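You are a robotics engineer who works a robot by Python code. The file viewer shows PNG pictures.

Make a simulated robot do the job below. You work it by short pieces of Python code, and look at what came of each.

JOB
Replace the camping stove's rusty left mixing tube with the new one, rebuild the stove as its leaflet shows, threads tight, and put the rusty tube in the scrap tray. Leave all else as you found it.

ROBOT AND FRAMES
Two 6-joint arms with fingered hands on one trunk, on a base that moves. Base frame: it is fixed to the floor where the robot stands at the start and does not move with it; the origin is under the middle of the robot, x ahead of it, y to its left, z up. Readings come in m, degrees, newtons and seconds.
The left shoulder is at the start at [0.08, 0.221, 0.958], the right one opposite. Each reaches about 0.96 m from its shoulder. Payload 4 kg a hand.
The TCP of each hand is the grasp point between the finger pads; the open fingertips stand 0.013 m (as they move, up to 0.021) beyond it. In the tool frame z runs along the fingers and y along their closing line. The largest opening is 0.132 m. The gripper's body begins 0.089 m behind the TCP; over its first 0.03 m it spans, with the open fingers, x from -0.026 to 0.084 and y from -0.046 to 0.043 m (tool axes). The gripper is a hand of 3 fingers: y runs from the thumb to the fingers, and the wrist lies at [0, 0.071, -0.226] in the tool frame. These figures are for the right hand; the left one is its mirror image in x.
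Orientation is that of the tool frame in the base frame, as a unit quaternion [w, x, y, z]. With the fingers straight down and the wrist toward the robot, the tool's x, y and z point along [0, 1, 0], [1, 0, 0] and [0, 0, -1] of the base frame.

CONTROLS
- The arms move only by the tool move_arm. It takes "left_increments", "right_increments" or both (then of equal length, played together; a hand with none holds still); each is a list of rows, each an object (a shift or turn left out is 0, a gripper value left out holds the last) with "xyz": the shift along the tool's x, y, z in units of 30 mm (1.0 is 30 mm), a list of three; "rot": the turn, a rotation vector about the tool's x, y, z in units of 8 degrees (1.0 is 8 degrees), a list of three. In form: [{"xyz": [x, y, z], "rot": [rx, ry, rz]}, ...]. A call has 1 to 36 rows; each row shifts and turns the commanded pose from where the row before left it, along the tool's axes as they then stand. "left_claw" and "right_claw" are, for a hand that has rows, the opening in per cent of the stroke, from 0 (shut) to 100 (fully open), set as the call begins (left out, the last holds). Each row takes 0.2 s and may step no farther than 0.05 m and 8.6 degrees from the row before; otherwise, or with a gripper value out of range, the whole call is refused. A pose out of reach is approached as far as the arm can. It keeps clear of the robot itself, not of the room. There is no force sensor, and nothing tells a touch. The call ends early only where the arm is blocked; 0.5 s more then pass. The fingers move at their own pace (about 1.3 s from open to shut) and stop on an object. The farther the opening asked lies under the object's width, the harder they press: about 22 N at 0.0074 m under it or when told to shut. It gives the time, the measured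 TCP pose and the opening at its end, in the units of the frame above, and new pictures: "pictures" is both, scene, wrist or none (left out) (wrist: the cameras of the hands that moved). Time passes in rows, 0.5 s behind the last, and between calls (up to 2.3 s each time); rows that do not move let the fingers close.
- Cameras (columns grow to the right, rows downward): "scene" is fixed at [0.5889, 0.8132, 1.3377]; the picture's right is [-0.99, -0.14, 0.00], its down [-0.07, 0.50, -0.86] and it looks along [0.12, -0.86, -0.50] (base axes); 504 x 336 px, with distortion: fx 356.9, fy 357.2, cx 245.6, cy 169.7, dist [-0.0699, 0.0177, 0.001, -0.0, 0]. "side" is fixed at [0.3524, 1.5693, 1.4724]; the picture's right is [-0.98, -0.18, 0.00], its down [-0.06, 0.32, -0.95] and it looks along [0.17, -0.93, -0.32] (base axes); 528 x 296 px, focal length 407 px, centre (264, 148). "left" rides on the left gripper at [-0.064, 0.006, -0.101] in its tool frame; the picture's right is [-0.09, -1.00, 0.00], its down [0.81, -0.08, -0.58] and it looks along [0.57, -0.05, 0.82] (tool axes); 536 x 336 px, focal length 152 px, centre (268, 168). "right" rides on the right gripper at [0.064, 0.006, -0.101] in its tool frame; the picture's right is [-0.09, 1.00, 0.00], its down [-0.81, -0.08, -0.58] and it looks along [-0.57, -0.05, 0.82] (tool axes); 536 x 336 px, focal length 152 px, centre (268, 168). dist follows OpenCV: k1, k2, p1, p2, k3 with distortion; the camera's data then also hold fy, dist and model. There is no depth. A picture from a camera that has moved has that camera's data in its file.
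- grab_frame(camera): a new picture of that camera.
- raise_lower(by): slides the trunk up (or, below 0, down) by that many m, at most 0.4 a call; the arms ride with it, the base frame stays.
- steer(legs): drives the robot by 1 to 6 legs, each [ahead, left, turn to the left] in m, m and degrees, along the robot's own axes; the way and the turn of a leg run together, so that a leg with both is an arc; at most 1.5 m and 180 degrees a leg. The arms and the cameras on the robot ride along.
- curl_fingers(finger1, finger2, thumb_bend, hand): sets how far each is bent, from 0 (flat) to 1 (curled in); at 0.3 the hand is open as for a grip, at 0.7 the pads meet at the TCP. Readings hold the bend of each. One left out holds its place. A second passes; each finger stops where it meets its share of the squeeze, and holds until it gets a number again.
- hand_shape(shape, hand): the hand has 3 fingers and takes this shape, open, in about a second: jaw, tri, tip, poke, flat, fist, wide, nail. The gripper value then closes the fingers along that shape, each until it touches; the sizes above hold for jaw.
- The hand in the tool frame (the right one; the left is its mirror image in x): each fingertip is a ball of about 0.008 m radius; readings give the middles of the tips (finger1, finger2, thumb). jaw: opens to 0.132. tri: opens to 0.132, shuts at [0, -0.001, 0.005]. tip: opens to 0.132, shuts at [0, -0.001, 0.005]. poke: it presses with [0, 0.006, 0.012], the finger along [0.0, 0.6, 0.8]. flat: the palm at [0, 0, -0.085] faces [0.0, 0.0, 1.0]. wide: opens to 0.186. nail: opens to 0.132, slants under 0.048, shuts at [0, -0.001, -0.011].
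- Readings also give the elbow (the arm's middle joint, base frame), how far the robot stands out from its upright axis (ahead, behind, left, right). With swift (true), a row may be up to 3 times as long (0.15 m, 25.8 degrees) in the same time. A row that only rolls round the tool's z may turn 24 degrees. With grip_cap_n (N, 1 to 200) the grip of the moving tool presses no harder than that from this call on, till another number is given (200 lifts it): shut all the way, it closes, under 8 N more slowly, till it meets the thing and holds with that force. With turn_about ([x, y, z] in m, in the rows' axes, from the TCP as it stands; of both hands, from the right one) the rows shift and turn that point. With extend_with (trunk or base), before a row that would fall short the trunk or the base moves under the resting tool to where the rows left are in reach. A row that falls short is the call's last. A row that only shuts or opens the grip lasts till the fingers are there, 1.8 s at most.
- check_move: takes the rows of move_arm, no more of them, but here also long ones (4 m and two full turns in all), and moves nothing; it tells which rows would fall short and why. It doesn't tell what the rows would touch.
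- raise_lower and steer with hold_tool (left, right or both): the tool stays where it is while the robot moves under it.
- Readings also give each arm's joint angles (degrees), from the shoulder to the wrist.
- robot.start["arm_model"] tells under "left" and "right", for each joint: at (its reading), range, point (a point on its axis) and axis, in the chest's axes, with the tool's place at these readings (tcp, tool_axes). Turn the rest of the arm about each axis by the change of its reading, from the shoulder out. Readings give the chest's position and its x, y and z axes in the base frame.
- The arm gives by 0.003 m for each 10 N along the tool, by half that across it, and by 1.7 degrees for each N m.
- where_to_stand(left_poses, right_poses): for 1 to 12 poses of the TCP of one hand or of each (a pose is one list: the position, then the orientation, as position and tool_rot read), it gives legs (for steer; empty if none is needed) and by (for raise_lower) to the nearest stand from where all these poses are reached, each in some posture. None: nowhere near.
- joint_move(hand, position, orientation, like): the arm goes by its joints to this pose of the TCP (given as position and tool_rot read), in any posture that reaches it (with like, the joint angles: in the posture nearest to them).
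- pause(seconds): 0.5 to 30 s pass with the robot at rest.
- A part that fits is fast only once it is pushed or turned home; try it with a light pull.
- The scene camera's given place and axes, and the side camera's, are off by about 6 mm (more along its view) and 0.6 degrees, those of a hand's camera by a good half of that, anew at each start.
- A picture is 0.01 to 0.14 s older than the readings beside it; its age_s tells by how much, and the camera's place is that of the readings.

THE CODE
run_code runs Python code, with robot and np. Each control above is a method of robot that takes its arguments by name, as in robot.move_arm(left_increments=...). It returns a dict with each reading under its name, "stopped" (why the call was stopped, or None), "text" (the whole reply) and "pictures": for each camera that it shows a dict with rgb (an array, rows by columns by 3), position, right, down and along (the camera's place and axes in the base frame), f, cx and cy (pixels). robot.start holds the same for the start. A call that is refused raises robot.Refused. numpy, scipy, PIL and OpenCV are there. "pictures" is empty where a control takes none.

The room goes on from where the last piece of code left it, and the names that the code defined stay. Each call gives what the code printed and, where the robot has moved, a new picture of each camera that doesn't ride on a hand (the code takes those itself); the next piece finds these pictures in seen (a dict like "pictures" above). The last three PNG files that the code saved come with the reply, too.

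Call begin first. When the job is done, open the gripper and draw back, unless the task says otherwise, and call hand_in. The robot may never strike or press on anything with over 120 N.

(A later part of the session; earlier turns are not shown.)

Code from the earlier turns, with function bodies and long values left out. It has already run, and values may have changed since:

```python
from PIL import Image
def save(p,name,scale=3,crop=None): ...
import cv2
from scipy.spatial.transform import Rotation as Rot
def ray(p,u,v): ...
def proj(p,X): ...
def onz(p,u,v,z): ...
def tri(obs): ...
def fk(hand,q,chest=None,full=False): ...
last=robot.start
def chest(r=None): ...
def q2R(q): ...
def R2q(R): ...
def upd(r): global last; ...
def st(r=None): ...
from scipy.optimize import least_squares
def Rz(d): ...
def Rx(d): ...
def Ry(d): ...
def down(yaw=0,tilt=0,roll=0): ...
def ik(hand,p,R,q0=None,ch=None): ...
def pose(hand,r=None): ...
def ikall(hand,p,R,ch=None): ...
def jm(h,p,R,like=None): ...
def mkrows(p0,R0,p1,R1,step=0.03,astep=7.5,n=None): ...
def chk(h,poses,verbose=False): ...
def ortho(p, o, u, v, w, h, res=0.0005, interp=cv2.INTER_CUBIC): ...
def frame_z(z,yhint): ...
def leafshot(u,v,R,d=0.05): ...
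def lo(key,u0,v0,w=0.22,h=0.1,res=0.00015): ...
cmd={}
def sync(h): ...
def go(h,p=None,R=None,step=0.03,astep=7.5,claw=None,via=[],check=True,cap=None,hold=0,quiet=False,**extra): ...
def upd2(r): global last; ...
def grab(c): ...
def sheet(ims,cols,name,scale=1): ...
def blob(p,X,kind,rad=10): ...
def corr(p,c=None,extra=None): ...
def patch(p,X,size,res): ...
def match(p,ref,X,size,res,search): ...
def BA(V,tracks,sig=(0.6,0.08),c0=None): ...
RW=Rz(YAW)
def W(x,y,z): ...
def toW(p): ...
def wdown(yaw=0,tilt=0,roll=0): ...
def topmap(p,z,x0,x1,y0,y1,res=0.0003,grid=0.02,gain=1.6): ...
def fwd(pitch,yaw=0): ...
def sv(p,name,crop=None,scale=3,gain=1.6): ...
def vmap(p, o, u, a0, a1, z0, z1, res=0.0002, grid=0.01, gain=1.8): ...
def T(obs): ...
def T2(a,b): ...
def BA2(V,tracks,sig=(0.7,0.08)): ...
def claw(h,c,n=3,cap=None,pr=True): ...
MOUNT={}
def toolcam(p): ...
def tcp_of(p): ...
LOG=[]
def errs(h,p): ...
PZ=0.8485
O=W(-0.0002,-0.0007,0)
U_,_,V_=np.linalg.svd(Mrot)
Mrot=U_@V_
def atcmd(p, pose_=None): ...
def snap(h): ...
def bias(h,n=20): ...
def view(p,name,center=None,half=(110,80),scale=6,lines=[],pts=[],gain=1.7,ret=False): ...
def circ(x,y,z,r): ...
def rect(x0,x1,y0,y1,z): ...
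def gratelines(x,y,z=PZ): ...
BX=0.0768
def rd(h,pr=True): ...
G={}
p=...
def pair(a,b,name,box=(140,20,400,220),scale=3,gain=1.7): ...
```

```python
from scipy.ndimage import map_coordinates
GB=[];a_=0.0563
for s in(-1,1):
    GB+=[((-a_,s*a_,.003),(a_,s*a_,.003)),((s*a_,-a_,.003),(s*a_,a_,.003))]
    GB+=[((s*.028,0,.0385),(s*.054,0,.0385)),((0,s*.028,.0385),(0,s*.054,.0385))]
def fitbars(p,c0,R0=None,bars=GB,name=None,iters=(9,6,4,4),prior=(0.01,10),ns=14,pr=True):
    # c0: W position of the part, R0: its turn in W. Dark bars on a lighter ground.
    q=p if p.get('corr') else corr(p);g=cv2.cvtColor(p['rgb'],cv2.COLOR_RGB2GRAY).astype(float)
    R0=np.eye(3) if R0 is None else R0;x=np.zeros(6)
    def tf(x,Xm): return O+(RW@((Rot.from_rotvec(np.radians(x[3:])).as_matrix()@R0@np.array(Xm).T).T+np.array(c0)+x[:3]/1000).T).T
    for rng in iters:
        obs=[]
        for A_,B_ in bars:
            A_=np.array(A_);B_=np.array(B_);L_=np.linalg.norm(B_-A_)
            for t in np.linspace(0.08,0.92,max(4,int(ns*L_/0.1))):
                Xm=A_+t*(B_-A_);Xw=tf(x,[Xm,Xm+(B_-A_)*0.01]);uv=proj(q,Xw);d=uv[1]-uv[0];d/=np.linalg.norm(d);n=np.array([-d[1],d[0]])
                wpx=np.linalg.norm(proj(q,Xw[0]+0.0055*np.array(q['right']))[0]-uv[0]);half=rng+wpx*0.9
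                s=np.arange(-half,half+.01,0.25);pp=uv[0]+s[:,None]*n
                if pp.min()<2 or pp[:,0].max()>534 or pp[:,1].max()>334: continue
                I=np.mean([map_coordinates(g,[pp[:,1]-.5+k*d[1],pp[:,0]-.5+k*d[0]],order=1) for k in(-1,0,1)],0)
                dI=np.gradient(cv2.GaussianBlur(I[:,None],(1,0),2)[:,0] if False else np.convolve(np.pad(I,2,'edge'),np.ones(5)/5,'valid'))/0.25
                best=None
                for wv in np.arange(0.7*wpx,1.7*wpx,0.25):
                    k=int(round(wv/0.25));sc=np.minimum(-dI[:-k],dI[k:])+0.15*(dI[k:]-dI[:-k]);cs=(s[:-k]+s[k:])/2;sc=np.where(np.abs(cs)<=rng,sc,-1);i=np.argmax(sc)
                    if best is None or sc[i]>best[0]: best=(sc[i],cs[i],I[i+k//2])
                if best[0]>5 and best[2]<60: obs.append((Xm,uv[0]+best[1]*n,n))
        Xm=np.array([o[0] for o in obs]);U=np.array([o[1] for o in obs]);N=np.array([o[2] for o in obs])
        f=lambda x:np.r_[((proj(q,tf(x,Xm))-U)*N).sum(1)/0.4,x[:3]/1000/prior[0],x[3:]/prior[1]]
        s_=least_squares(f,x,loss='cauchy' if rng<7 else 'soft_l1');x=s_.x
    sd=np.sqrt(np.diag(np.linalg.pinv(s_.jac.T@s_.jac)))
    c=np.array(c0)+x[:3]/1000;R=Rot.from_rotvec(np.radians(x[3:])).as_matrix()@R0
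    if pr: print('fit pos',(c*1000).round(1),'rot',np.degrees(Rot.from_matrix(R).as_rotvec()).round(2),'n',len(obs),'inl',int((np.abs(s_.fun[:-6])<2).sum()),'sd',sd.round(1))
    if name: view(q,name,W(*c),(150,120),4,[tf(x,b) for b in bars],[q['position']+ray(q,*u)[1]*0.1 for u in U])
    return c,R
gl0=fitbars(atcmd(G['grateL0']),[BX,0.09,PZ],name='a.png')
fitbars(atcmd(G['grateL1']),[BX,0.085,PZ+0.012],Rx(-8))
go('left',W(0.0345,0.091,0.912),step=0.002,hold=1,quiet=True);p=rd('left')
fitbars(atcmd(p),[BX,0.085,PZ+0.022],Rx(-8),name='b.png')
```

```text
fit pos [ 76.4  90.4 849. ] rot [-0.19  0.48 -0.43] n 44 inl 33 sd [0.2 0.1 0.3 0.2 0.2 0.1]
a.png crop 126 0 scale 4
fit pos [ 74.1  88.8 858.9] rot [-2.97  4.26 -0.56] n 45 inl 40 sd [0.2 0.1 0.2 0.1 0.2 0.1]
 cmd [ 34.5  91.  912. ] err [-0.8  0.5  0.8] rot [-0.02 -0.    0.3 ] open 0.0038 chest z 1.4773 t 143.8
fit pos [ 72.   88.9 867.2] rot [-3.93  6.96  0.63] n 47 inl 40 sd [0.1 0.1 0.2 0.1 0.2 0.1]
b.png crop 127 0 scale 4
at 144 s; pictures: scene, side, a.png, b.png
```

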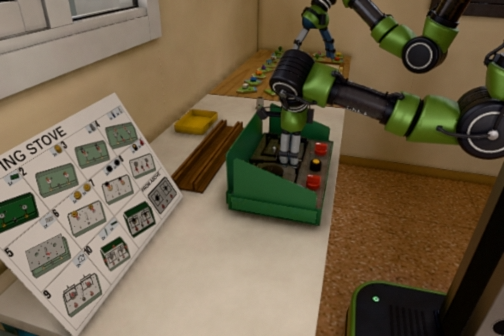

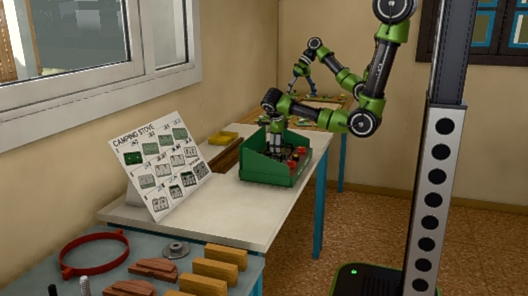

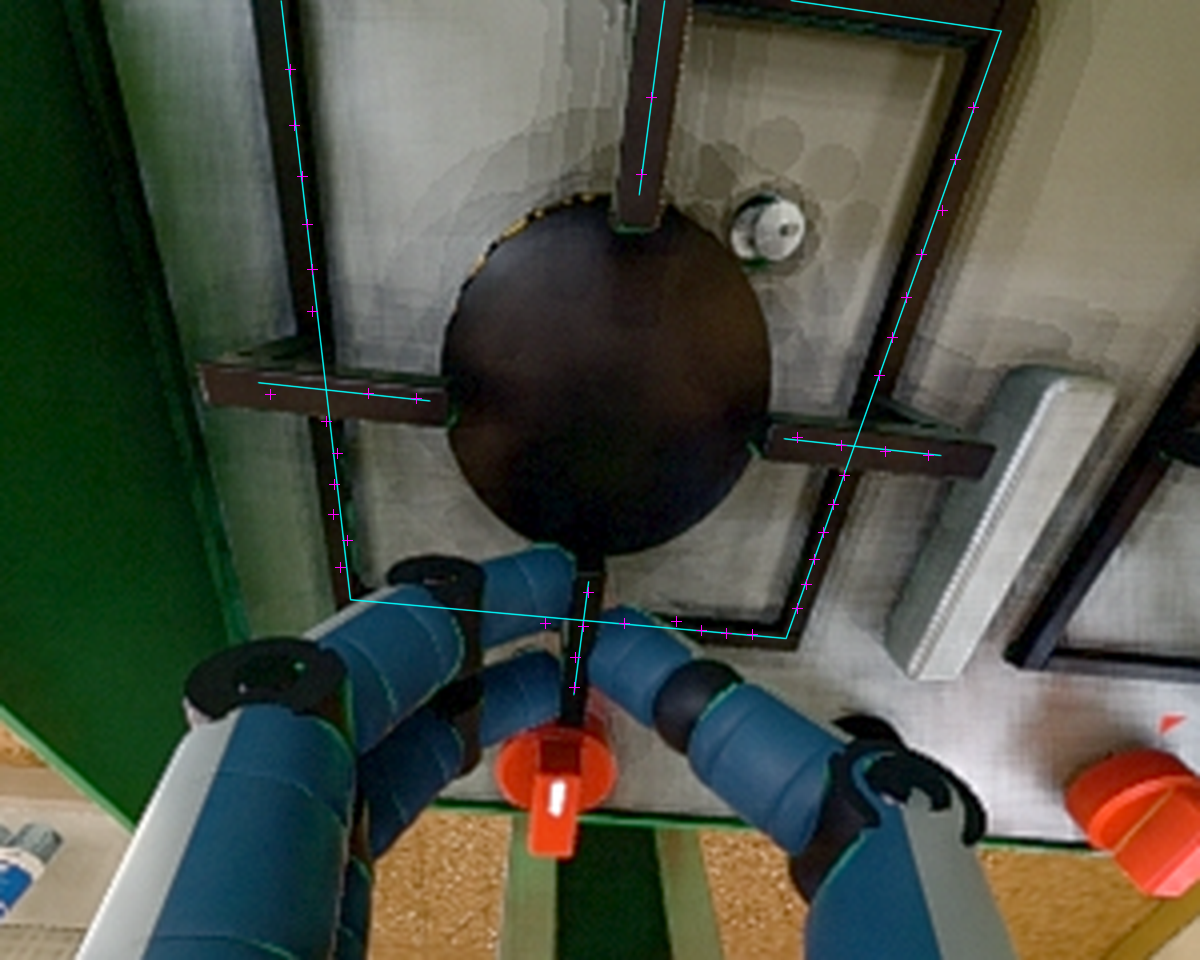

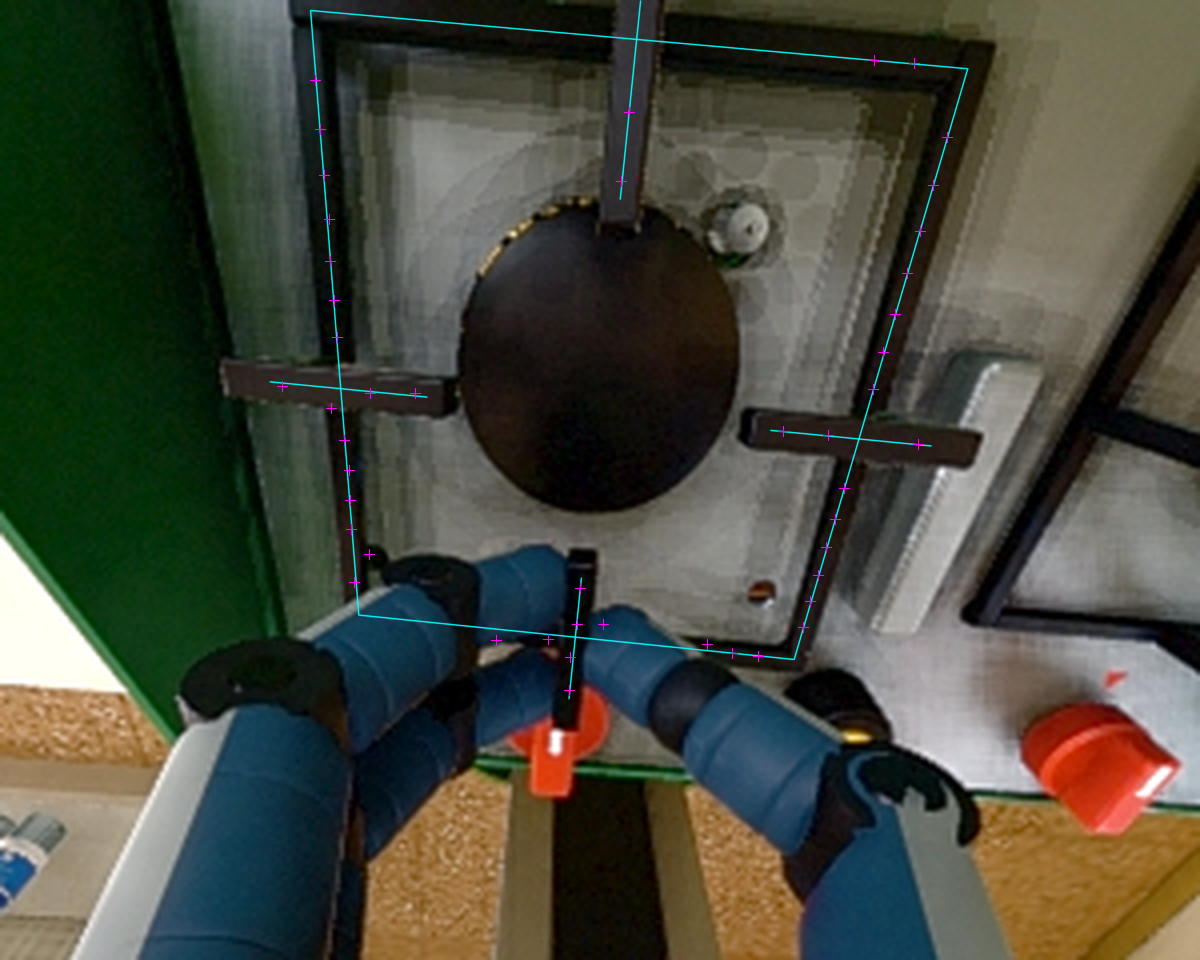

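```python
def inhand(p,c,R):
    t,Rt=p['cmd'];return Rt.T@(W(*c)-t),Rt.T@RW@R
def inW(h,ih,pose_=None):
    t,Rt=pose_ or cmd[h];return toW(t+Rt@ih[0]),RW.T@Rt@ih[1]
ih=inhand(p,np.array([0.072,0.0889,0.8672]),Rot.from_rotvec(np.radians([-3.93,6.96,0.63])).as_matrix())
def refit(h,ih,name=None,**kw):
    p=rd(h);c,R=inW(h,ih);c,R=fitbars(atcmd(p),c,R,name=name,**kw);return inhand(p,c,R),p
go('left',W(0.0345,0.091,0.925),step=0.004,hold=1,quiet=True);ih,p=refit('left',ih)
go('left',hold=5,quiet=True);ih,p=refit('left',ih,'a.png')
```

```text
cmd [ 34.5  91.  925. ] err [-0.2  0.2  0.9] rot [-0.   -0.02  0.27] open 0.0038 chest z 1.4773 t 144.9
fit pos [ 72.   88.9 880.2] rot [-3.92  7.19  0.58] n 48 inl 42 sd [0.1 0.1 0.2 0.1 0.2 0.1]
 cmd [ 34.5  91.  925. ] err [-0.2  0.4  1.3] rot [-0.    0.04  0.21] open 0.0038 chest z 1.4773 t 146.2
fit pos [ 72.   88.8 880.3] rot [-3.93  7.04  0.48] n 49 inl 42 sd [0.1 0.1 0.2 0.1 0.2 0.1]
a.png crop 127 0 scale 4
at 146 s; pictures: scene, side, a.png
```

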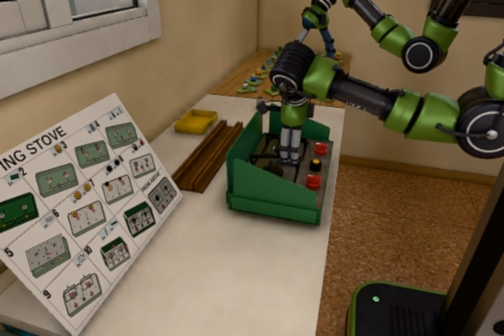

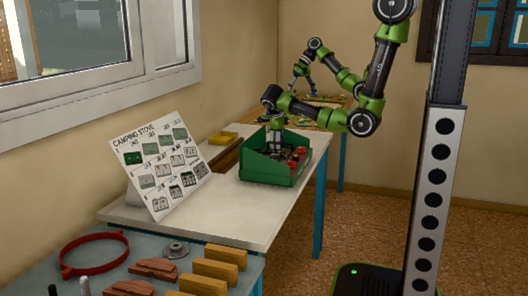

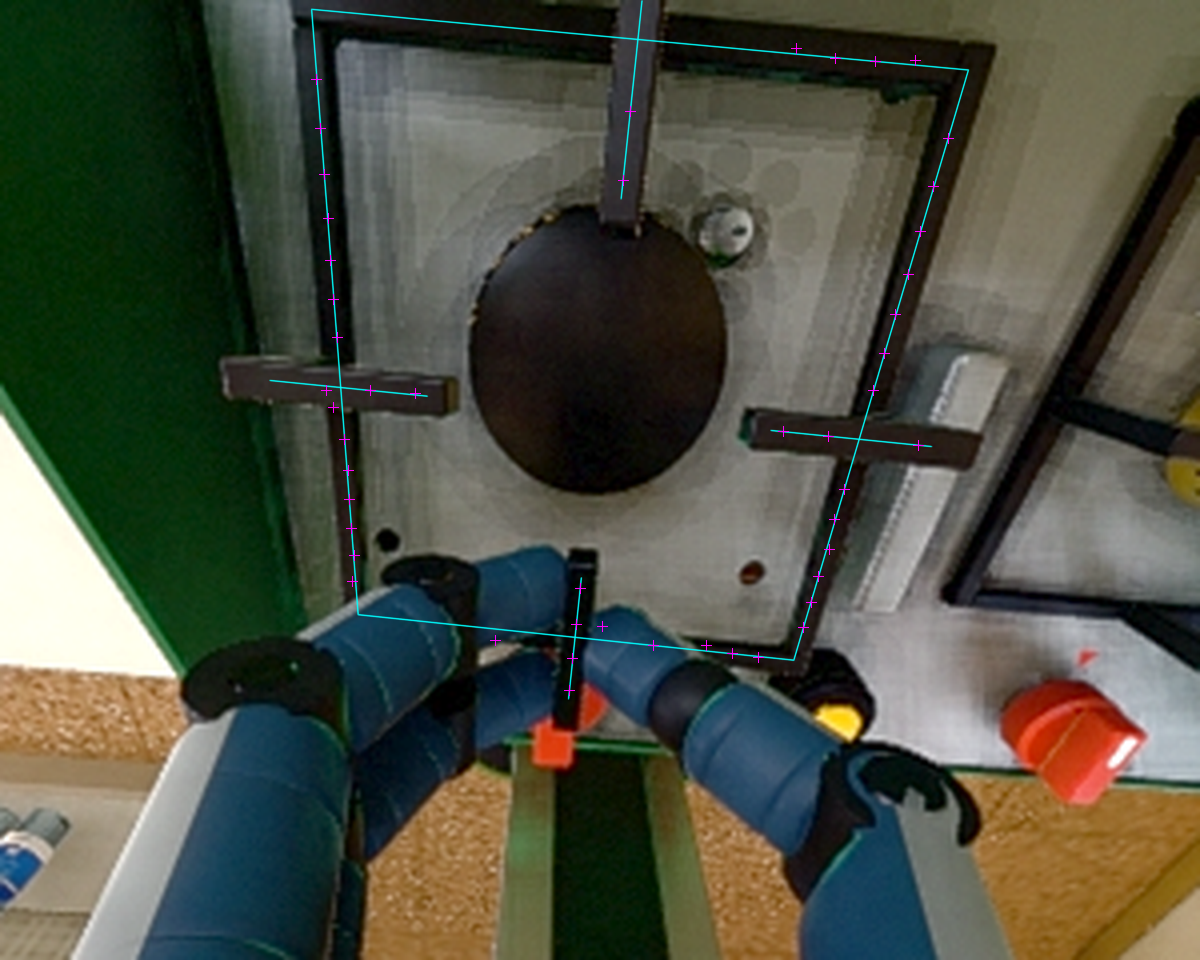

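```python
def handfor(ih,c,Rw=None):
    # TCP pose that puts the part at W position c with turn Rw
    Rw=np.eye(3) if Rw is None else Rw
    Rt=RW@Rw@ih[1].T;return W(*c)-Rt@ih[0],Rt
def tryik(h,p,R,dz=0):
    c,A=chest();q,e_=ik(h,p,R,None,(c+[0,0,dz],A));return q.round(0).tolist(),round(e_,3)
for dz in(0,-0.05):
  print('dz',dz)
  print(tryik('left',*handfor(ih,[BX,0.09,0.985]),dz))
  for yaw in(0,30,60,90):
    print(yaw,tryik('left',*handfor(ih,[0.21,0.44,0.81],Rz(yaw)),dz),tryik('left',*handfor(ih,[0.12,0.3,0.985],Rz(yaw)),dz))
```

```text
dz 0
([-11.0, 5.0, 0.0, 117.0, 36.0, -105.0, 112.0], 0.0)
0 ([29.0, 38.0, 0.0, 37.0, 34.0, -89.0, 53.0], 0.0) ([18.0, 11.0, 0.0, 108.0, 41.0, -115.0, 89.0], 0.069)
30 ([26.0, 28.0, 0.0, 53.0, 37.0, -76.0, 83.0], 0.0) ([14.0, 9.0, 0.0, 111.0, 33.0, -101.0, 115.0], 0.0)
60 ([21.0, 26.0, 0.0, 58.0, 28.0, -58.0, 116.0], 0.0) ([7.0, 9.0, 0.0, 112.0, 17.0, -87.0, 144.0], 0.0)
90 ([16.0, 29.0, 0.0, 53.0, 7.0, -45.0, 157.0], 0.0) ([2.0, 12.0, 0.0, 107.0, -3.0, -83.0, 172.0], 0.035)
dz -0.05
([-11.0, 9.0, 0.0, 121.0, 37.0, -111.0, 117.0], 0.0)
0 ([29.0, 34.0, 0.0, 52.0, 34.0, -99.0, 60.0], 0.0) ([19.0, 11.0, 0.0, 116.0, 44.0, -115.0, 95.0], 0.18)
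30 ([26.0, 27.0, 0.0, 64.0, 36.0, -83.0, 89.0], 0.0) ([13.0, 13.0, 0.0, 116.0, 35.0, -108.0, 120.0], 0.0)
60 ([21.0, 24.0, 0.0, 68.0, 26.0, -66.0, 121.0], 0.0) ([7.0, 12.0, 0.0, 116.0, 17.0, -95.0, 146.0], 0.0)
90 ([16.0, 27.0, 0.0, 64.0, 6.0, -55.0, 159.0], 0.0) ([2.0, 16.0, 0.0, 112.0, -3.0, -91.0, 172.0], 0.028)
at 146 s; pictures: none, as the robot has not moved
```

```python
go('left',W(0.0345,0.091,0.97),step=0.01)
go('left',*handfor(ih,[BX-0.01,0.08,0.99]),step=0.012,astep=3)
go('left',*handfor(ih,[0.2,0.40,0.97],Rz(25)),step=0.02,astep=3,via=[handfor(ih,[0.12,0.3,0.99],Rz(25))])
go('left',*handfor(ih,[0.21,0.45,0.835]),step=0.015,astep=3,hold=2)
ih,p=refit('left',ih,'a.png')
s=grab('scene');sv(s,'b.png',(80,150,330,330),5,1.3)
```

```text
left at [0.5794 0.0424 0.9706] err mm [-1.2  0.3  0.6] rot err [-0.   0.   0.2] open 0.0038 t 147.7
left at [0.5679 0.0317 1.031 ] err mm [-0.7 -0.6  1.2] rot err [ 0.   0.2 -0.1] open 0.0038 t 149.5
left at [0.7478 0.3124 1.01  ] err mm [0.  0.9 0.2] rot err [ 0.  -0.  -0.2] open 0.0036 t 154.3
left at [0.7633 0.3784 0.8764] err mm [-0.   0.4  1.6] rot err [-0.1  0.1  0.2] open 0.0036 t 157.1
 cmd [167.3 449.6 874.8] err [ 0.1 -0.3  1.7] rot [-0.09  0.03  0.09] open 0.0036 chest z 1.4777 t 157.1
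fit pos [206.3 448.1 830.5] rot [-0.71  6.07 -1.48] n 65 inl 58 sd [0.1 0.1 0.2 0.2 0.1 0.1]
a.png crop 128 0 scale 4
at 157 s; pictures: scene, side, a.png, b.png
```

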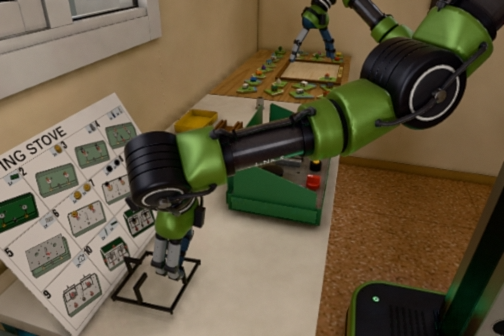

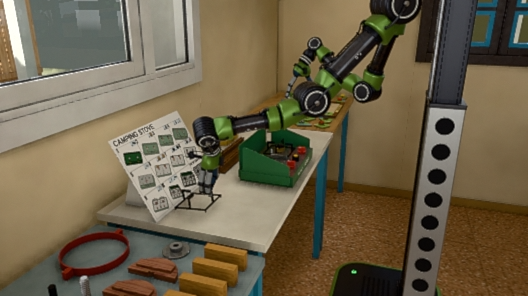

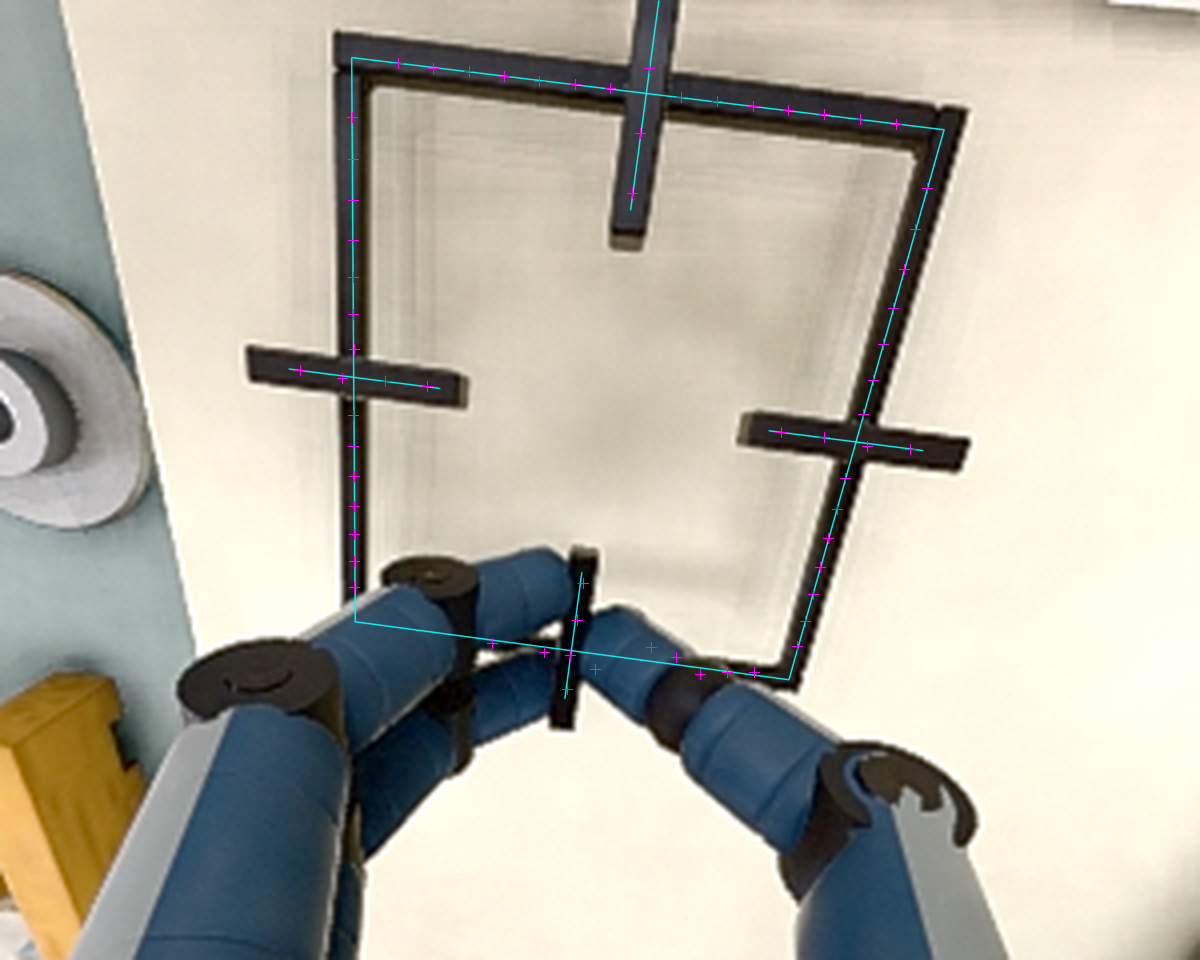

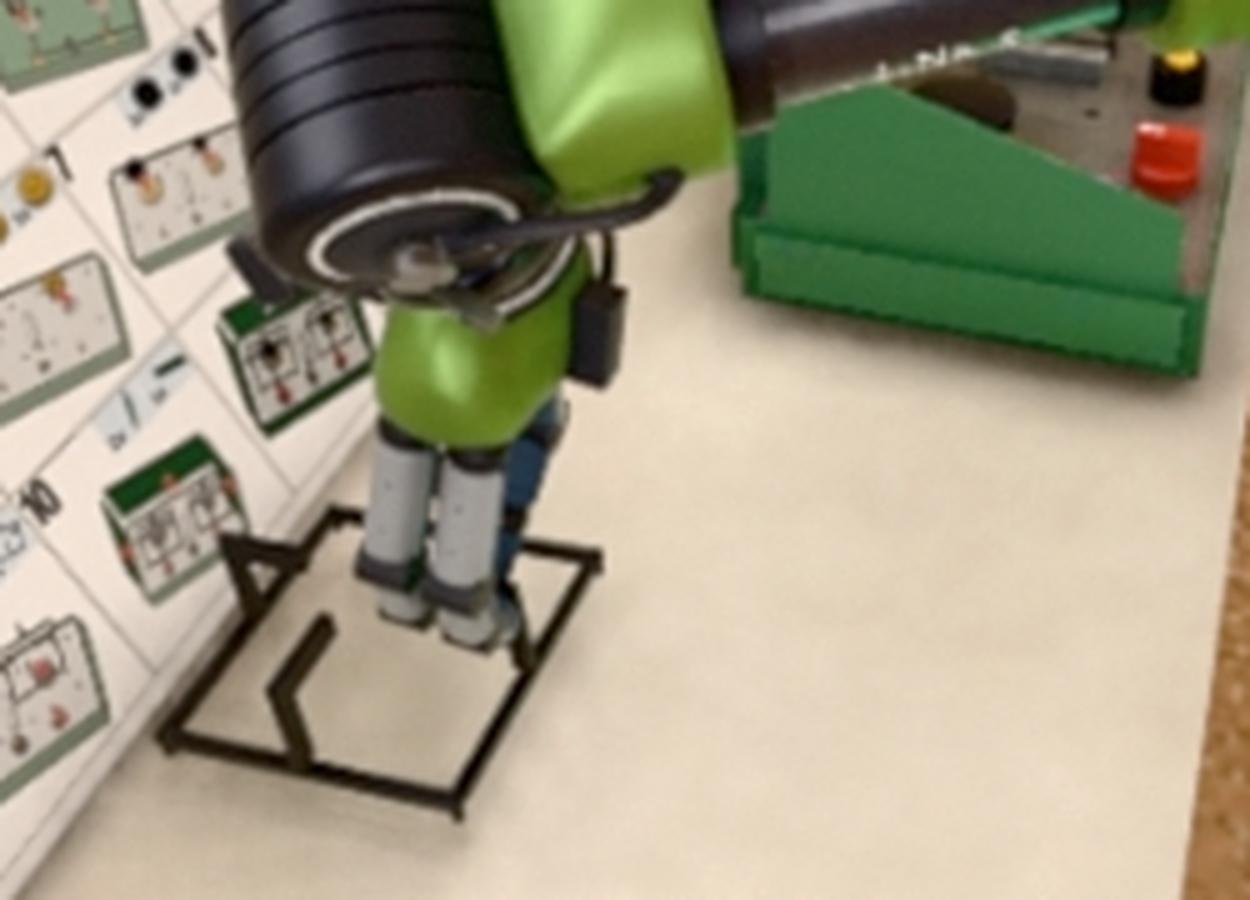

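```python
go('left',*handfor(ih,[0.21,0.45,0.815],Ry(2)),step=0.005,astep=2,hold=1,quiet=True);ih,p=refit('left',ih)
for k in range(4):
    go('left',cmd['left'][0]-[0,0,0.003],hold=1,quiet=True);ih,p=refit('left',ih,'a.png' if k==3 else None)
```

```text
cmd [167.9 449.9 856.5] err [-0.7  0.1  0.5] rot [ 0.17 -0.03 -0.22] open 0.0036 chest z 1.4777 t 158.2
fit pos [209.8 450.  814.6] rot [ 0.06  2.35 -0.01] n 65 inl 61 sd [0.1 0.1 0.2 0.2 0.1 0.1]
 cmd [167.9 449.9 853.5] err [0.2 0.1 0.2] rot [ 0.18 -0.01 -0.22] open 0.0036 chest z 1.4777 t 158.8
fit pos [209.7 449.9 811.6] rot [0.03 2.41 0.  ] n 65 inl 60 sd [0.1 0.1 0.2 0.2 0.1 0.1]
 cmd [167.9 449.9 850.5] err [0.  0.5 0.8] rot [ 0.17 -0.15 -0.24] open 0.0036 chest z 1.4777 t 159.3
fit pos [209.9 449.8 808.8] rot [-0.1   2.01 -0.05] n 65 inl 60 sd [0.1 0.1 0.2 0.2 0.1 0.1]
 cmd [167.9 449.9 847.5] err [ 1.1 -0.3  1.2] rot [ 0.11 -0.1  -0.31] open 0.0036 chest z 1.4777 t 160.1
fit pos [210.8 449.6 806.9] rot [ 0.    0.47 -0.31] n 61 inl 57 sd [0.1 0.1 0.2 0.2 0.1 0.1]
 cmd [167.9 449.9 844.5] err [0.2 0.3 3.3] rot [ 0.11 -0.24 -0.22] open 0.0038 chest z 1.4778 t 160.5
fit pos [211.  449.4 804.3] rot [-0.08  0.24 -0.56] n 60 inl 57 sd [0.1 0.1 0.2 0.2 0.1 0.1]
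a.png crop 129 0 scale 4
at 161 s; pictures: scene, side, a.png
```

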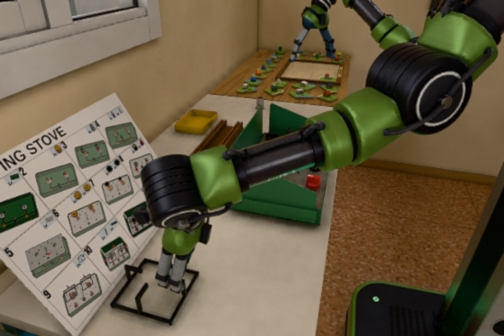

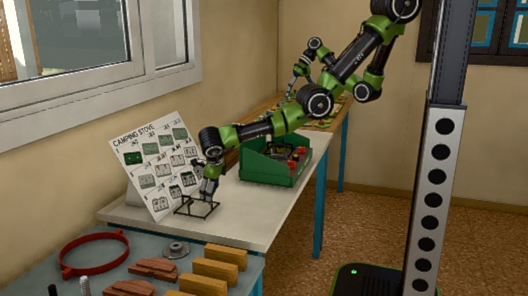

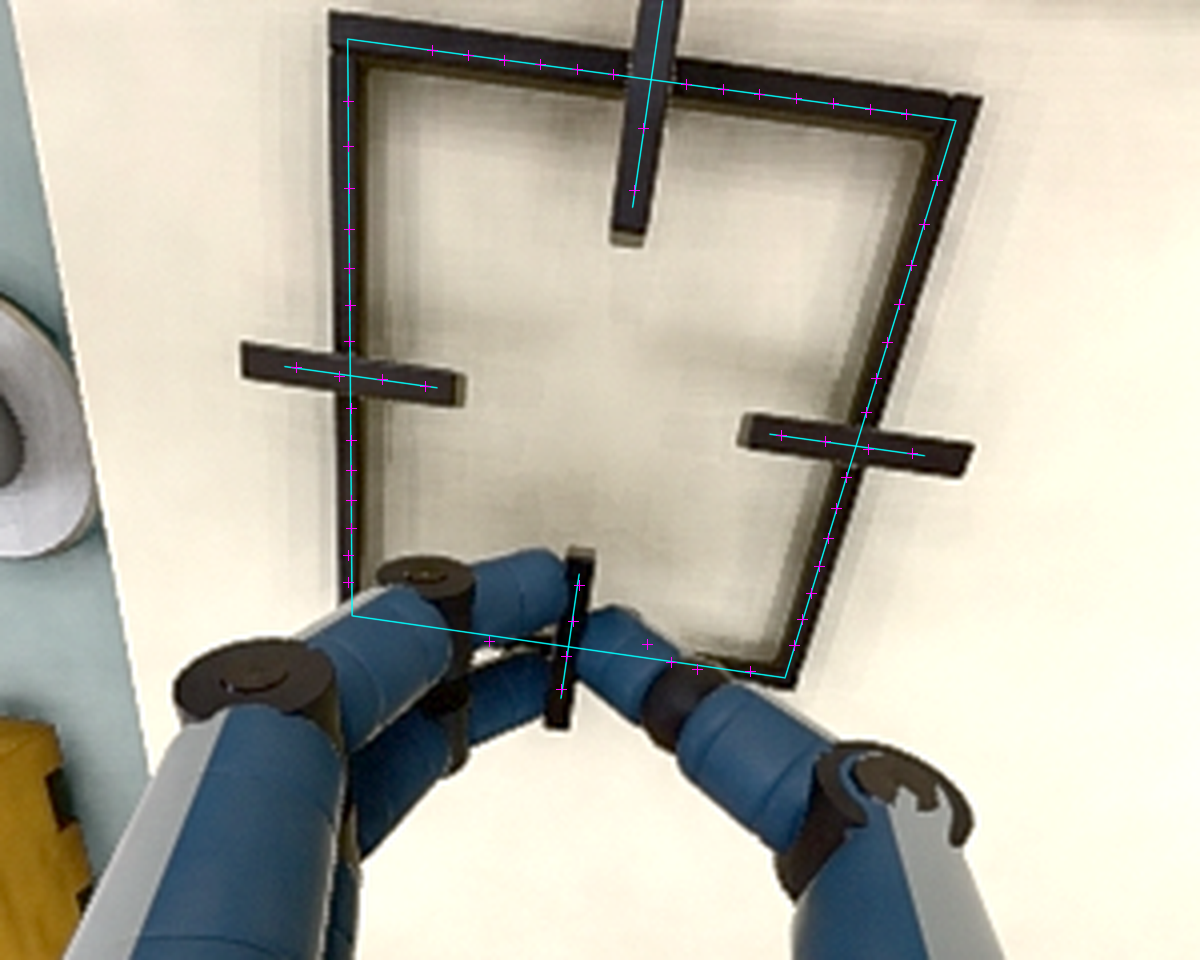

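```python
go('left',cmd['left'][0]+[0,0,0.002],hold=1,quiet=True)
claw('left',16)
go('left',cmd['left'][0]+[0,0,0.04],step=0.01,hold=1,quiet=True);p=rd('left')
PARK={};PARK['grateL']=fitbars(atcmd(p),[0.211,0.4495,0.807])
go('left',W(0.1,0.36,1.02),wdown(130))
go('right',W(0.035,-0.09,1.03),wdown(-90),claw=16,via=[(W(0.04,-0.2,1.05),wdown(-115))])
go('right',W(0.035,-0.09,0.915),step=0.02,hold=2);p=rd('right');print(bias('right',1))
gr0=fitbars(corr(p),[BX,-0.09,PZ],name='a.png');fitbars(atcmd(p),[BX,-0.09,PZ])
```

```text
left claw 16 open 0.0199 tips [[-12.3, 17.4, 4.5], [12.4, 18.2, 5.1], [-0.7, -18.9, 4.3]] bend [0.64, 0.64, 0.64] t 162.6
 cmd [167.9 449.9 886.5] err [-1.4  0.5  1.3] rot [ 0.14 -0.24 -0.26] open 0.0201 chest z 1.4777 t 163.9
fit pos [211.8 450.1 806.8] rot [-0.23  0.24 -0.56] n 65 inl 63 sd [0.1 0.1 0.3 0.2 0.2 0.1]
left at [0.6826 0.2987 1.023 ] err mm [-1.3 -0.2  3. ] rot err [-0.1 -0.1  0.1] open 0.0201 t 165.7
right at [ 0.5555 -0.1368  1.031 ] err mm [0.3 0.3 1. ] rot err [ 0.2  0.1 -0.1] open 0.0215 t 168.8
right at [ 0.5543 -0.1358  0.9162] err mm [-0.9  1.3  1.2] rot err [ 0.1  0.1 -0.1] open 0.0215 t 170.6
 cmd [ 35. -90. 915.] err [-0.8  1.9  1.4] rot [ 0.07  0.05 -0.16] open 0.0215 chest z 1.4774 t 170.6
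[[-0.8094  1.9298  1.4338  0.0685  0.0471 -0.1572]]
fit pos [ 76.9 -90.  849.7] rot [-0.53  0.06 -0.02] n 51 inl 37 sd [0.2 0.1 0.4 0.2 0.3 0.1]
a.png crop 116 0 scale 4
fit pos [ 77.4 -92.6 848. ] rot [-0.53  0.05  0.14] n 51 inl 36 sd [0.2 0.1 0.4 0.2 0.3 0.1]
at 171 s; pictures: scene, side, a.png
```

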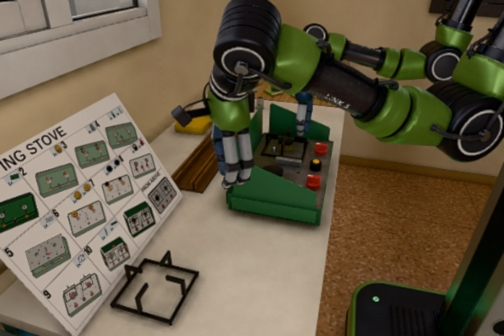

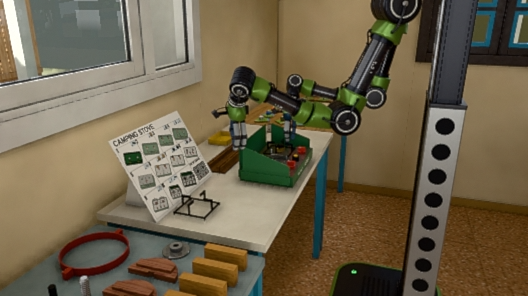

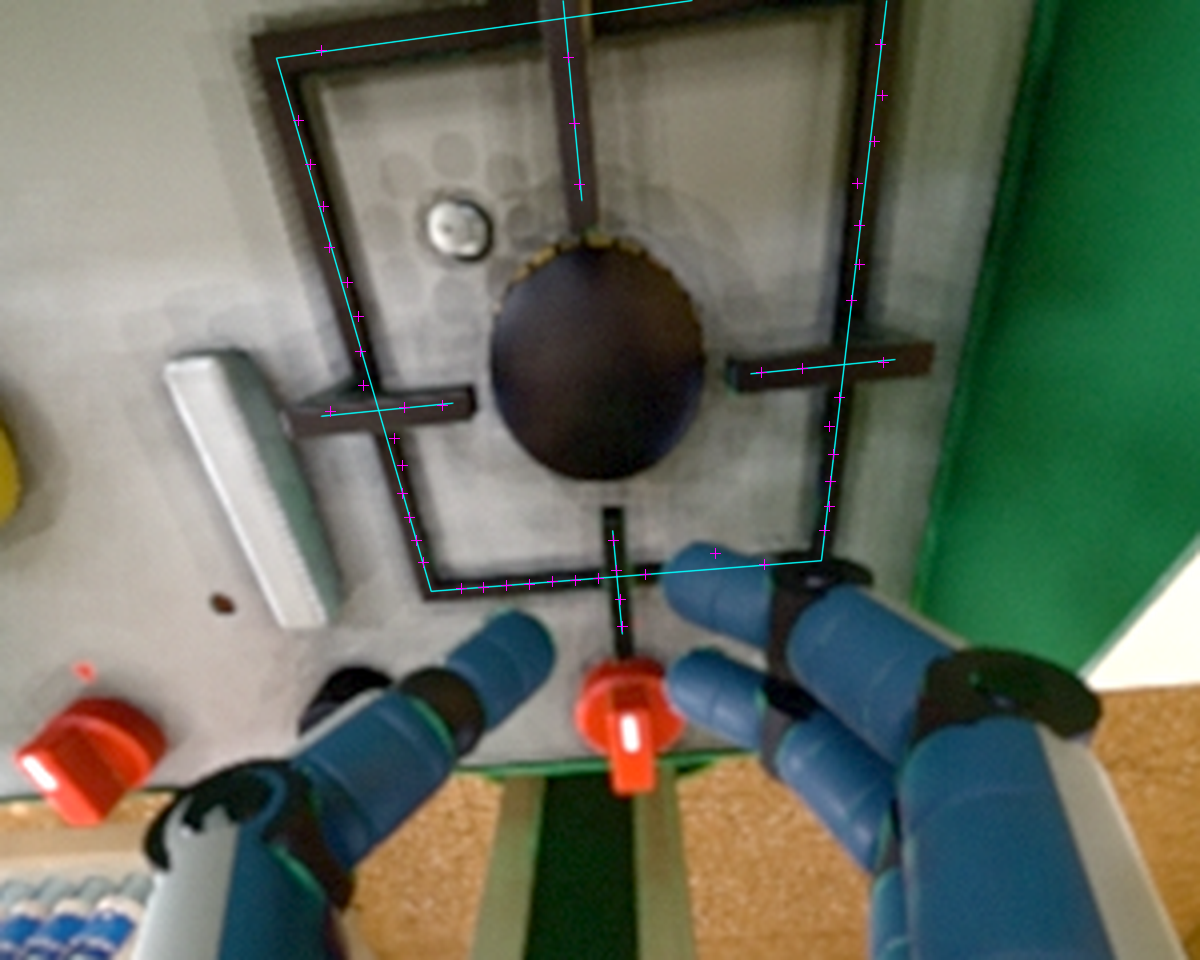

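```python
def rebias(h,d,rot=(0,0,0)): cmd[h]=(cmd[h][0]+RW@np.array(d)/1000,Rot.from_rotvec(RW@np.radians(rot)).as_matrix()@cmd[h][1])
def wrot(R,rx=0,ry=0,rz=0): return RW@Rz(rz)@Ry(ry)@Rx(rx)@RW.T@R
rebias('right',[-0.3,2.0,1.0])
Rg=wrot(wdown(-90),rx=-4)
go('right',W(0.0375,-0.090,0.90),Rg,step=0.005,quiet=True)
go('right',W(0.0375,-0.090,0.8905),step=0.003,hold=2,quiet=True);rd('right')
claw('right',0,4);G['grateR0']=p=rd('right');c,R=fitbars(atcmd(p),[BX,-0.09,PZ]);ihr=inhand(p,c,R)
for z in (0.896,0.902,0.91,0.925):
    go('right',W(0.0375,-0.09,z),step=0.002,hold=1,quiet=True);ihr,p=refit('right',ihr,'a.png' if z>0.92 else None)
```

```text
cmd [ 37.5 -90.  890.5] err [-0.5 -2.4 -1.2] rot [ 0.06 -0.15 -0.19] open 0.0215 chest z 1.4774 t 173.0
right claw 0 open 0.0041 tips [[12.5, 8.3, 5.4], [-11.7, 7.5, 5.2], [-0.1, -9.1, 3.2]] bend [0.7, 0.7, 0.69] t 175.0
 cmd [ 37.5 -90.  890.5] err [-0.3 -2.1 -0.6] rot [ 0.09 -0.07 -0.19] open 0.0041 chest z 1.4774 t 175.0
fit pos [ 77.2 -90.2 851.6] rot [ 0.46 -0.6   0.78] n 37 inl 24 sd [0.3 0.1 0.2 0.2 0.4 0.1]
 cmd [ 37.5 -90.  896. ] err [-0.3 -1.4 -2.6] rot [ 0.09 -0.15 -0.22] open 0.0037 chest z 1.4774 t 175.9
fit pos [ 75.3 -90.6 855.3] rot [0.28 2.42 0.28] n 40 inl 25 sd [0.2 0.1 0.2 0.2 0.3 0.1]
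 cmd [ 37.5 -90.  902. ] err [ 1.5 -1.5 -0.6] rot [ 0.09 -0.03 -0.09] open 0.004 chest z 1.4774 t 177.0
fit pos [ 74.1 -89.2 860.3] rot [1.5  4.11 0.95] n 46 inl 39 sd [0.1 0.1 0.2 0.2 0.2 0.1]
 cmd [ 37.5 -90.  910. ] err [-0.  -0.7 -1.2] rot [ 0.05  0.17 -0.13] open 0.004 chest z 1.4774 t 178.4
fit pos [ 72.7 -90.4 867.1] rot [ 1.02  6.1  -0.24] n 49 inl 38 sd [0.1 0.1 0.2 0.2 0.2 0.1]
 cmd [ 37.5 -90.  925. ] err [-0.3 -0.6 -0.8] rot [ 0.06  0.14 -0.13] open 0.004 chest z 1.4774 t 180.4
fit pos [ 72.8 -90.2 882.2] rot [ 0.93  6.02 -0.05] n 51 inl 43 sd [0.1 0.1 0.2 0.2 0.2 0.1]
a.png crop 111 0 scale 4
at 180 s; pictures: scene, side, a.png
```

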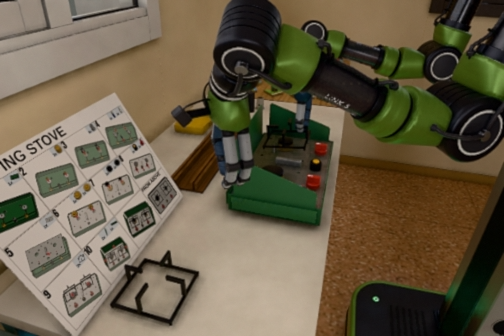

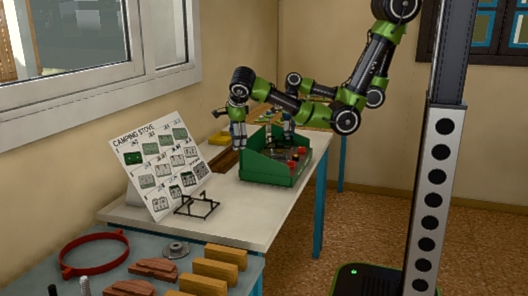

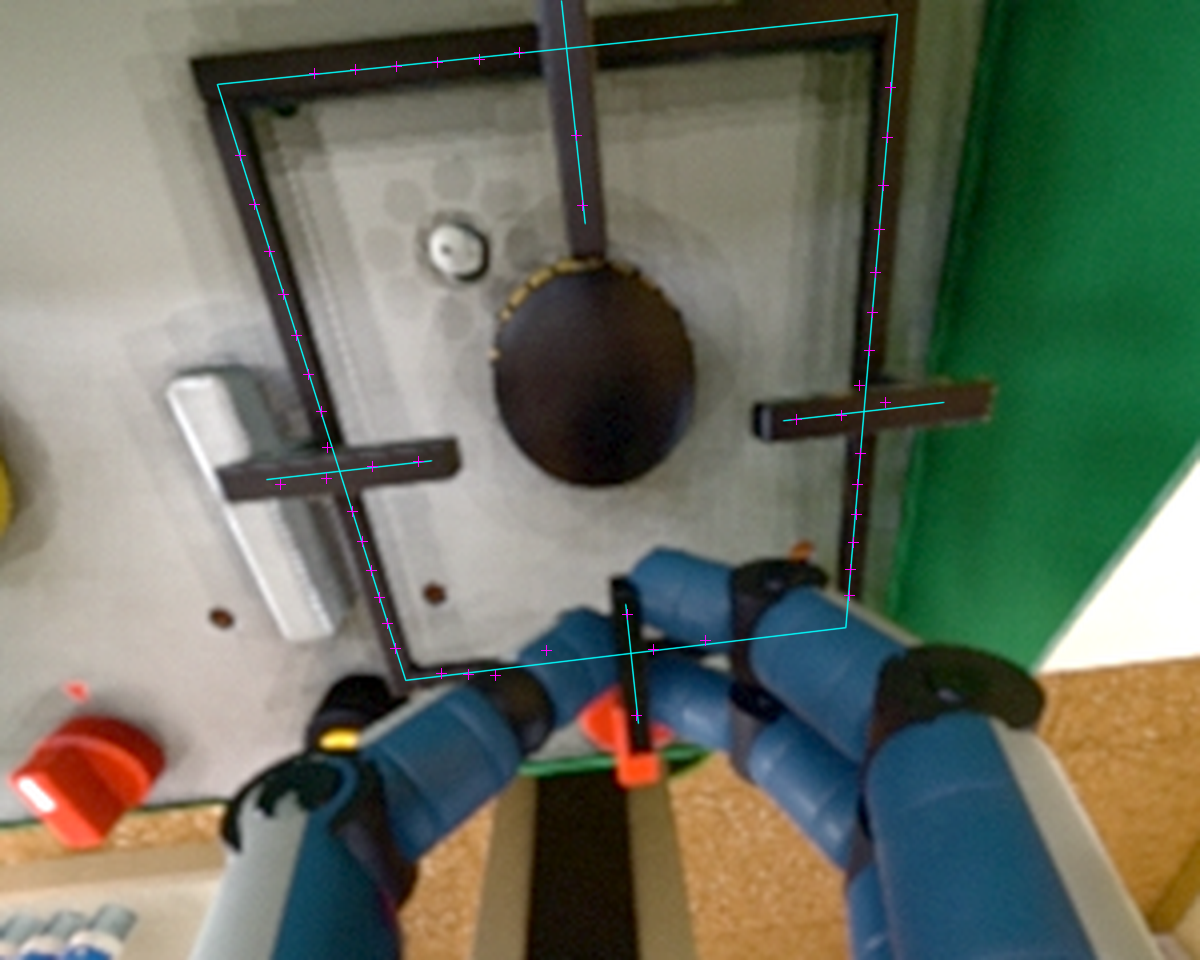

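```python
rebias('right',[0,-1.2,-0.8])
from scipy.spatial.transform import Slerp
def glide(h,wps,v=0.02,w=4,claw=None,hold=1,quiet=False,cap=None,**extra):
    # smooth path through waypoints; v: m a row, w: degrees a row at the fastest
    P_=[cmd[h]];
    for pp,RR in wps: P_.append((P_[-1][0] if pp is None else np.array(pp,float),P_[-1][1] if RR is None else RR))
    L_=[max(np.linalg.norm(b[0]-a[0])/v,np.degrees(Rot.from_matrix(a[1].T@b[1]).magnitude())/w,1e-3) for a,b in zip(P_,P_[1:])]
    S=np.r_[0,np.cumsum(L_)];n=int(np.ceil(S[-1]))+3
    wv=np.minimum(np.minimum(np.arange(1,n+1),np.arange(n,0,-1))/4,1.0);s=np.clip(np.cumsum(wv)/wv.sum()*S[-1],0,S[-1])
    sl=Slerp(S,Rot.from_matrix(np.array([x[1] for x in P_])));PP=np.array([x[0] for x in P_])
    via=[(np.array([np.interp(t,S,PP[:,k]) for k in range(3)]),sl(t).as_matrix()) for t in s]
    return go(h,via[-1][0],via[-1][1],step=0.05,astep=8.5,via=via[:-1],claw=claw,hold=hold,quiet=quiet,cap=cap,**extra)
for yaw in(-30,-45): print(tryik('right',*handfor(ihr,[0.04,-0.49,0.81],Rz(yaw))),tryik('right',*handfor(ihr,[0.04,-0.3,0.985],Rz(yaw)@Ry(4))))
glide('right',[(W(0.0375,-0.09,1.03),None)],v=0.012)
ihr,p=refit('right',ihr)
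glide('right',[handfor(ihr,[0.04,-0.3,0.985],Rz(-35)@Ry(6)),handfor(ihr,[0.04,-0.45,0.93],Rz(-40)@Ry(4)),handfor(ihr,[0.04,-0.49,0.835],Rz(-40)@Ry(2))],v=0.018,w=3)
ihr,p=refit('right',ihr,'a.png')
```

```text
([41.0, 7.0, 0.0, 84.0, 36.0, -92.0, 79.0], 0.0) ([16.0, 1.0, 0.0, 122.0, 35.0, -107.0, 119.0], 0.0)
([38.0, 5.0, 0.0, 87.0, 34.0, -82.0, 93.0], 0.0) ([13.0, -0.0, 0.0, 123.0, 29.0, -100.0, 132.0], 0.0)
right at [ 0.558  -0.1377  1.03  ] err mm [ 0.4 -0.2  0. ] rot err [ 0.1  0.2 -0.2] open 0.0036 t 183.2
 cmd [  37.5  -90.  1030. ] err [0.2 0.1 0.1] rot [ 0.07  0.08 -0.12] open 0.0036 chest z 1.4774 t 183.2
fit pos [ 70.1 -90.1 986.5] rot [0.05 9.65 0.84] n 56 inl 39 sd [0.1 0.1 0.3 0.2 0.2 0.1]
right at [ 0.4772 -0.5038  0.8717] err mm [-0.8  1.1 -2. ] rot err [0.2 0.2 0.2] open 0.0035 t 190.3
 cmd [  11.3 -465.   873.7] err [-1.4  1.  -1.9] rot [0.14 0.2  0.1 ] open 0.0035 chest z 1.4775 t 190.3
fit pos [  39.2 -489.4  831.6] rot [  0.82   4.47 -40.08] n 64 inl 56 sd [0.1 0.1 0.2 0.1 0.1 0.1]
a.png crop 111 0 scale 4
at 190 s; pictures: scene, side, a.png
```

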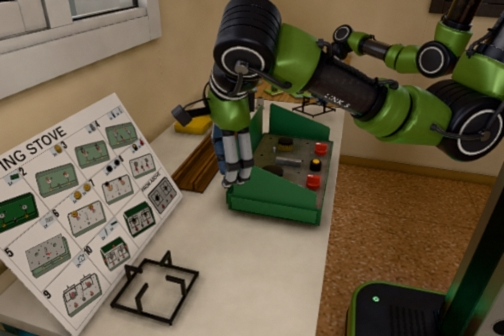

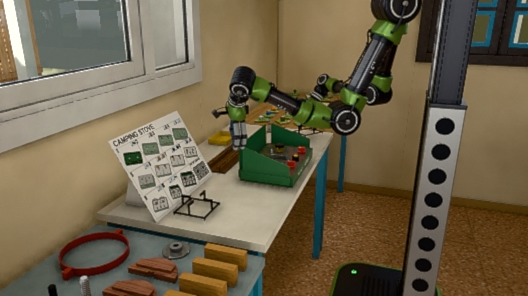

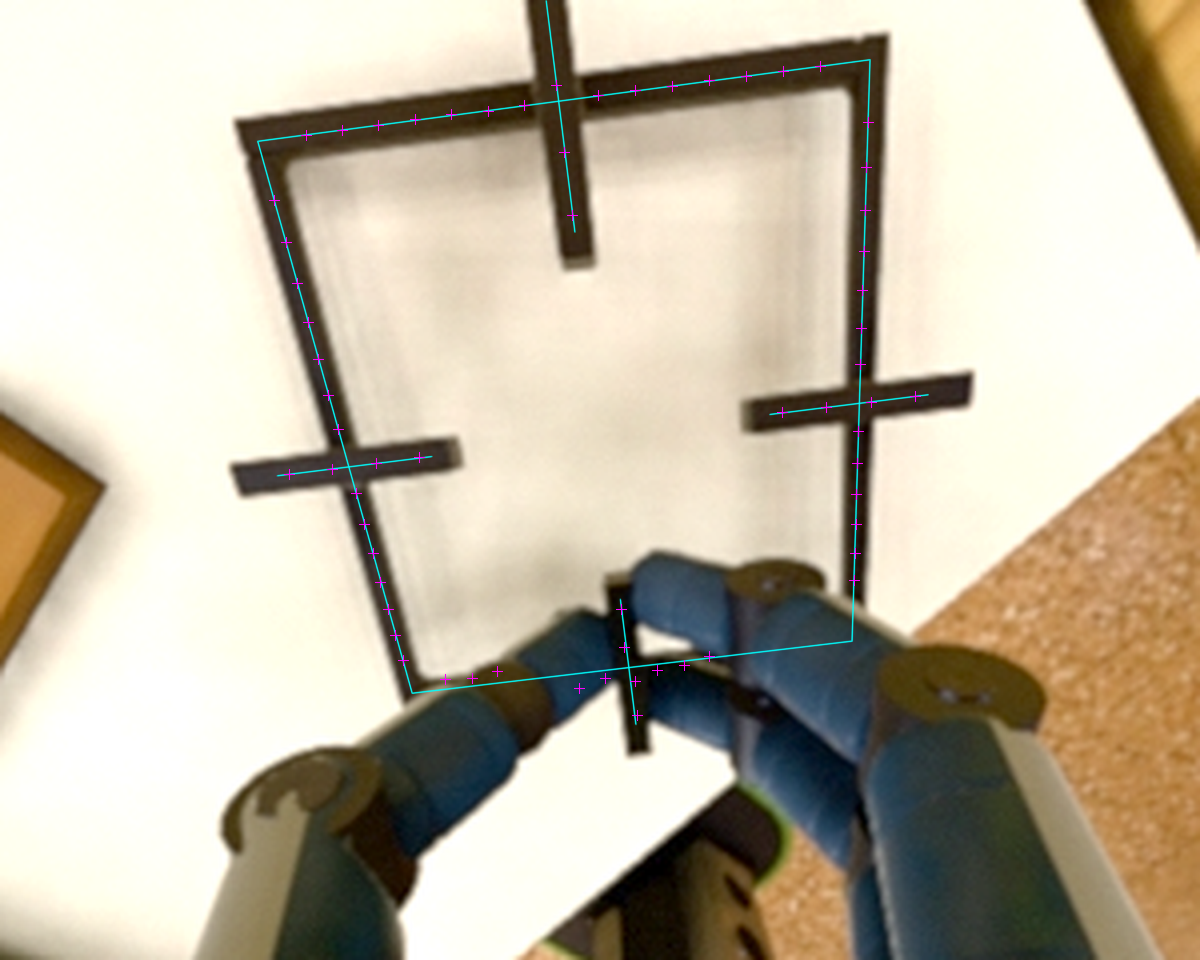

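```python
go('right',*handfor(ihr,[0.04,-0.49,0.814],Rz(-40)@Ry(1.5)),step=0.005,astep=2,hold=1,quiet=True);ihr,p=refit('right',ihr)
for k in range(3):
    go('right',cmd['right'][0]-[0,0,0.0028],hold=1,quiet=True);ihr,p=refit('right',ihr)
```

```text
cmd [  10.1 -464.7  854.2] err [-0.1  0.9 -1.2] rot [0.06 0.3  0.09] open 0.0035 chest z 1.4775 t 191.7
fit pos [  39.9 -490.   813.7] rot [  0.53   1.71 -40.04] n 60 inl 56 sd [0.1 0.1 0.2 0.1 0.1 0.1]
 cmd [  10.1 -464.7  851.4] err [-0.1  0.1  0.6] rot [0.   0.2  0.09] open 0.0035 chest z 1.4775 t 192.2
fit pos [  39.9 -489.9  810.9] rot [  0.55   1.61 -40.03] n 58 inl 56 sd [0.1 0.1 0.2 0.1 0.1 0.1]
 cmd [  10.1 -464.7  848.6] err [0.4 0.5 0.7] rot [0.06 0.16 0.08] open 0.0035 chest z 1.4775 t 192.7
fit pos [  40.2 -490.   808.4] rot [  0.64   1.1  -39.98] n 58 inl 56 sd [0.1 0.1 0.2 0.1 0.1 0.1]
 cmd [  10.1 -464.7  845.8] err [-0.   0.8  0.6] rot [0.   0.21 0.09] open 0.0036 chest z 1.4775 t 193.1
fit pos [  41.1 -490.4  806.8] rot [  0.1   -0.5  -39.57] n 58 inl 52 sd [0.1 0.1 0.2 0.1 0.2 0.1]
at 193 s; pictures: scene, side
```

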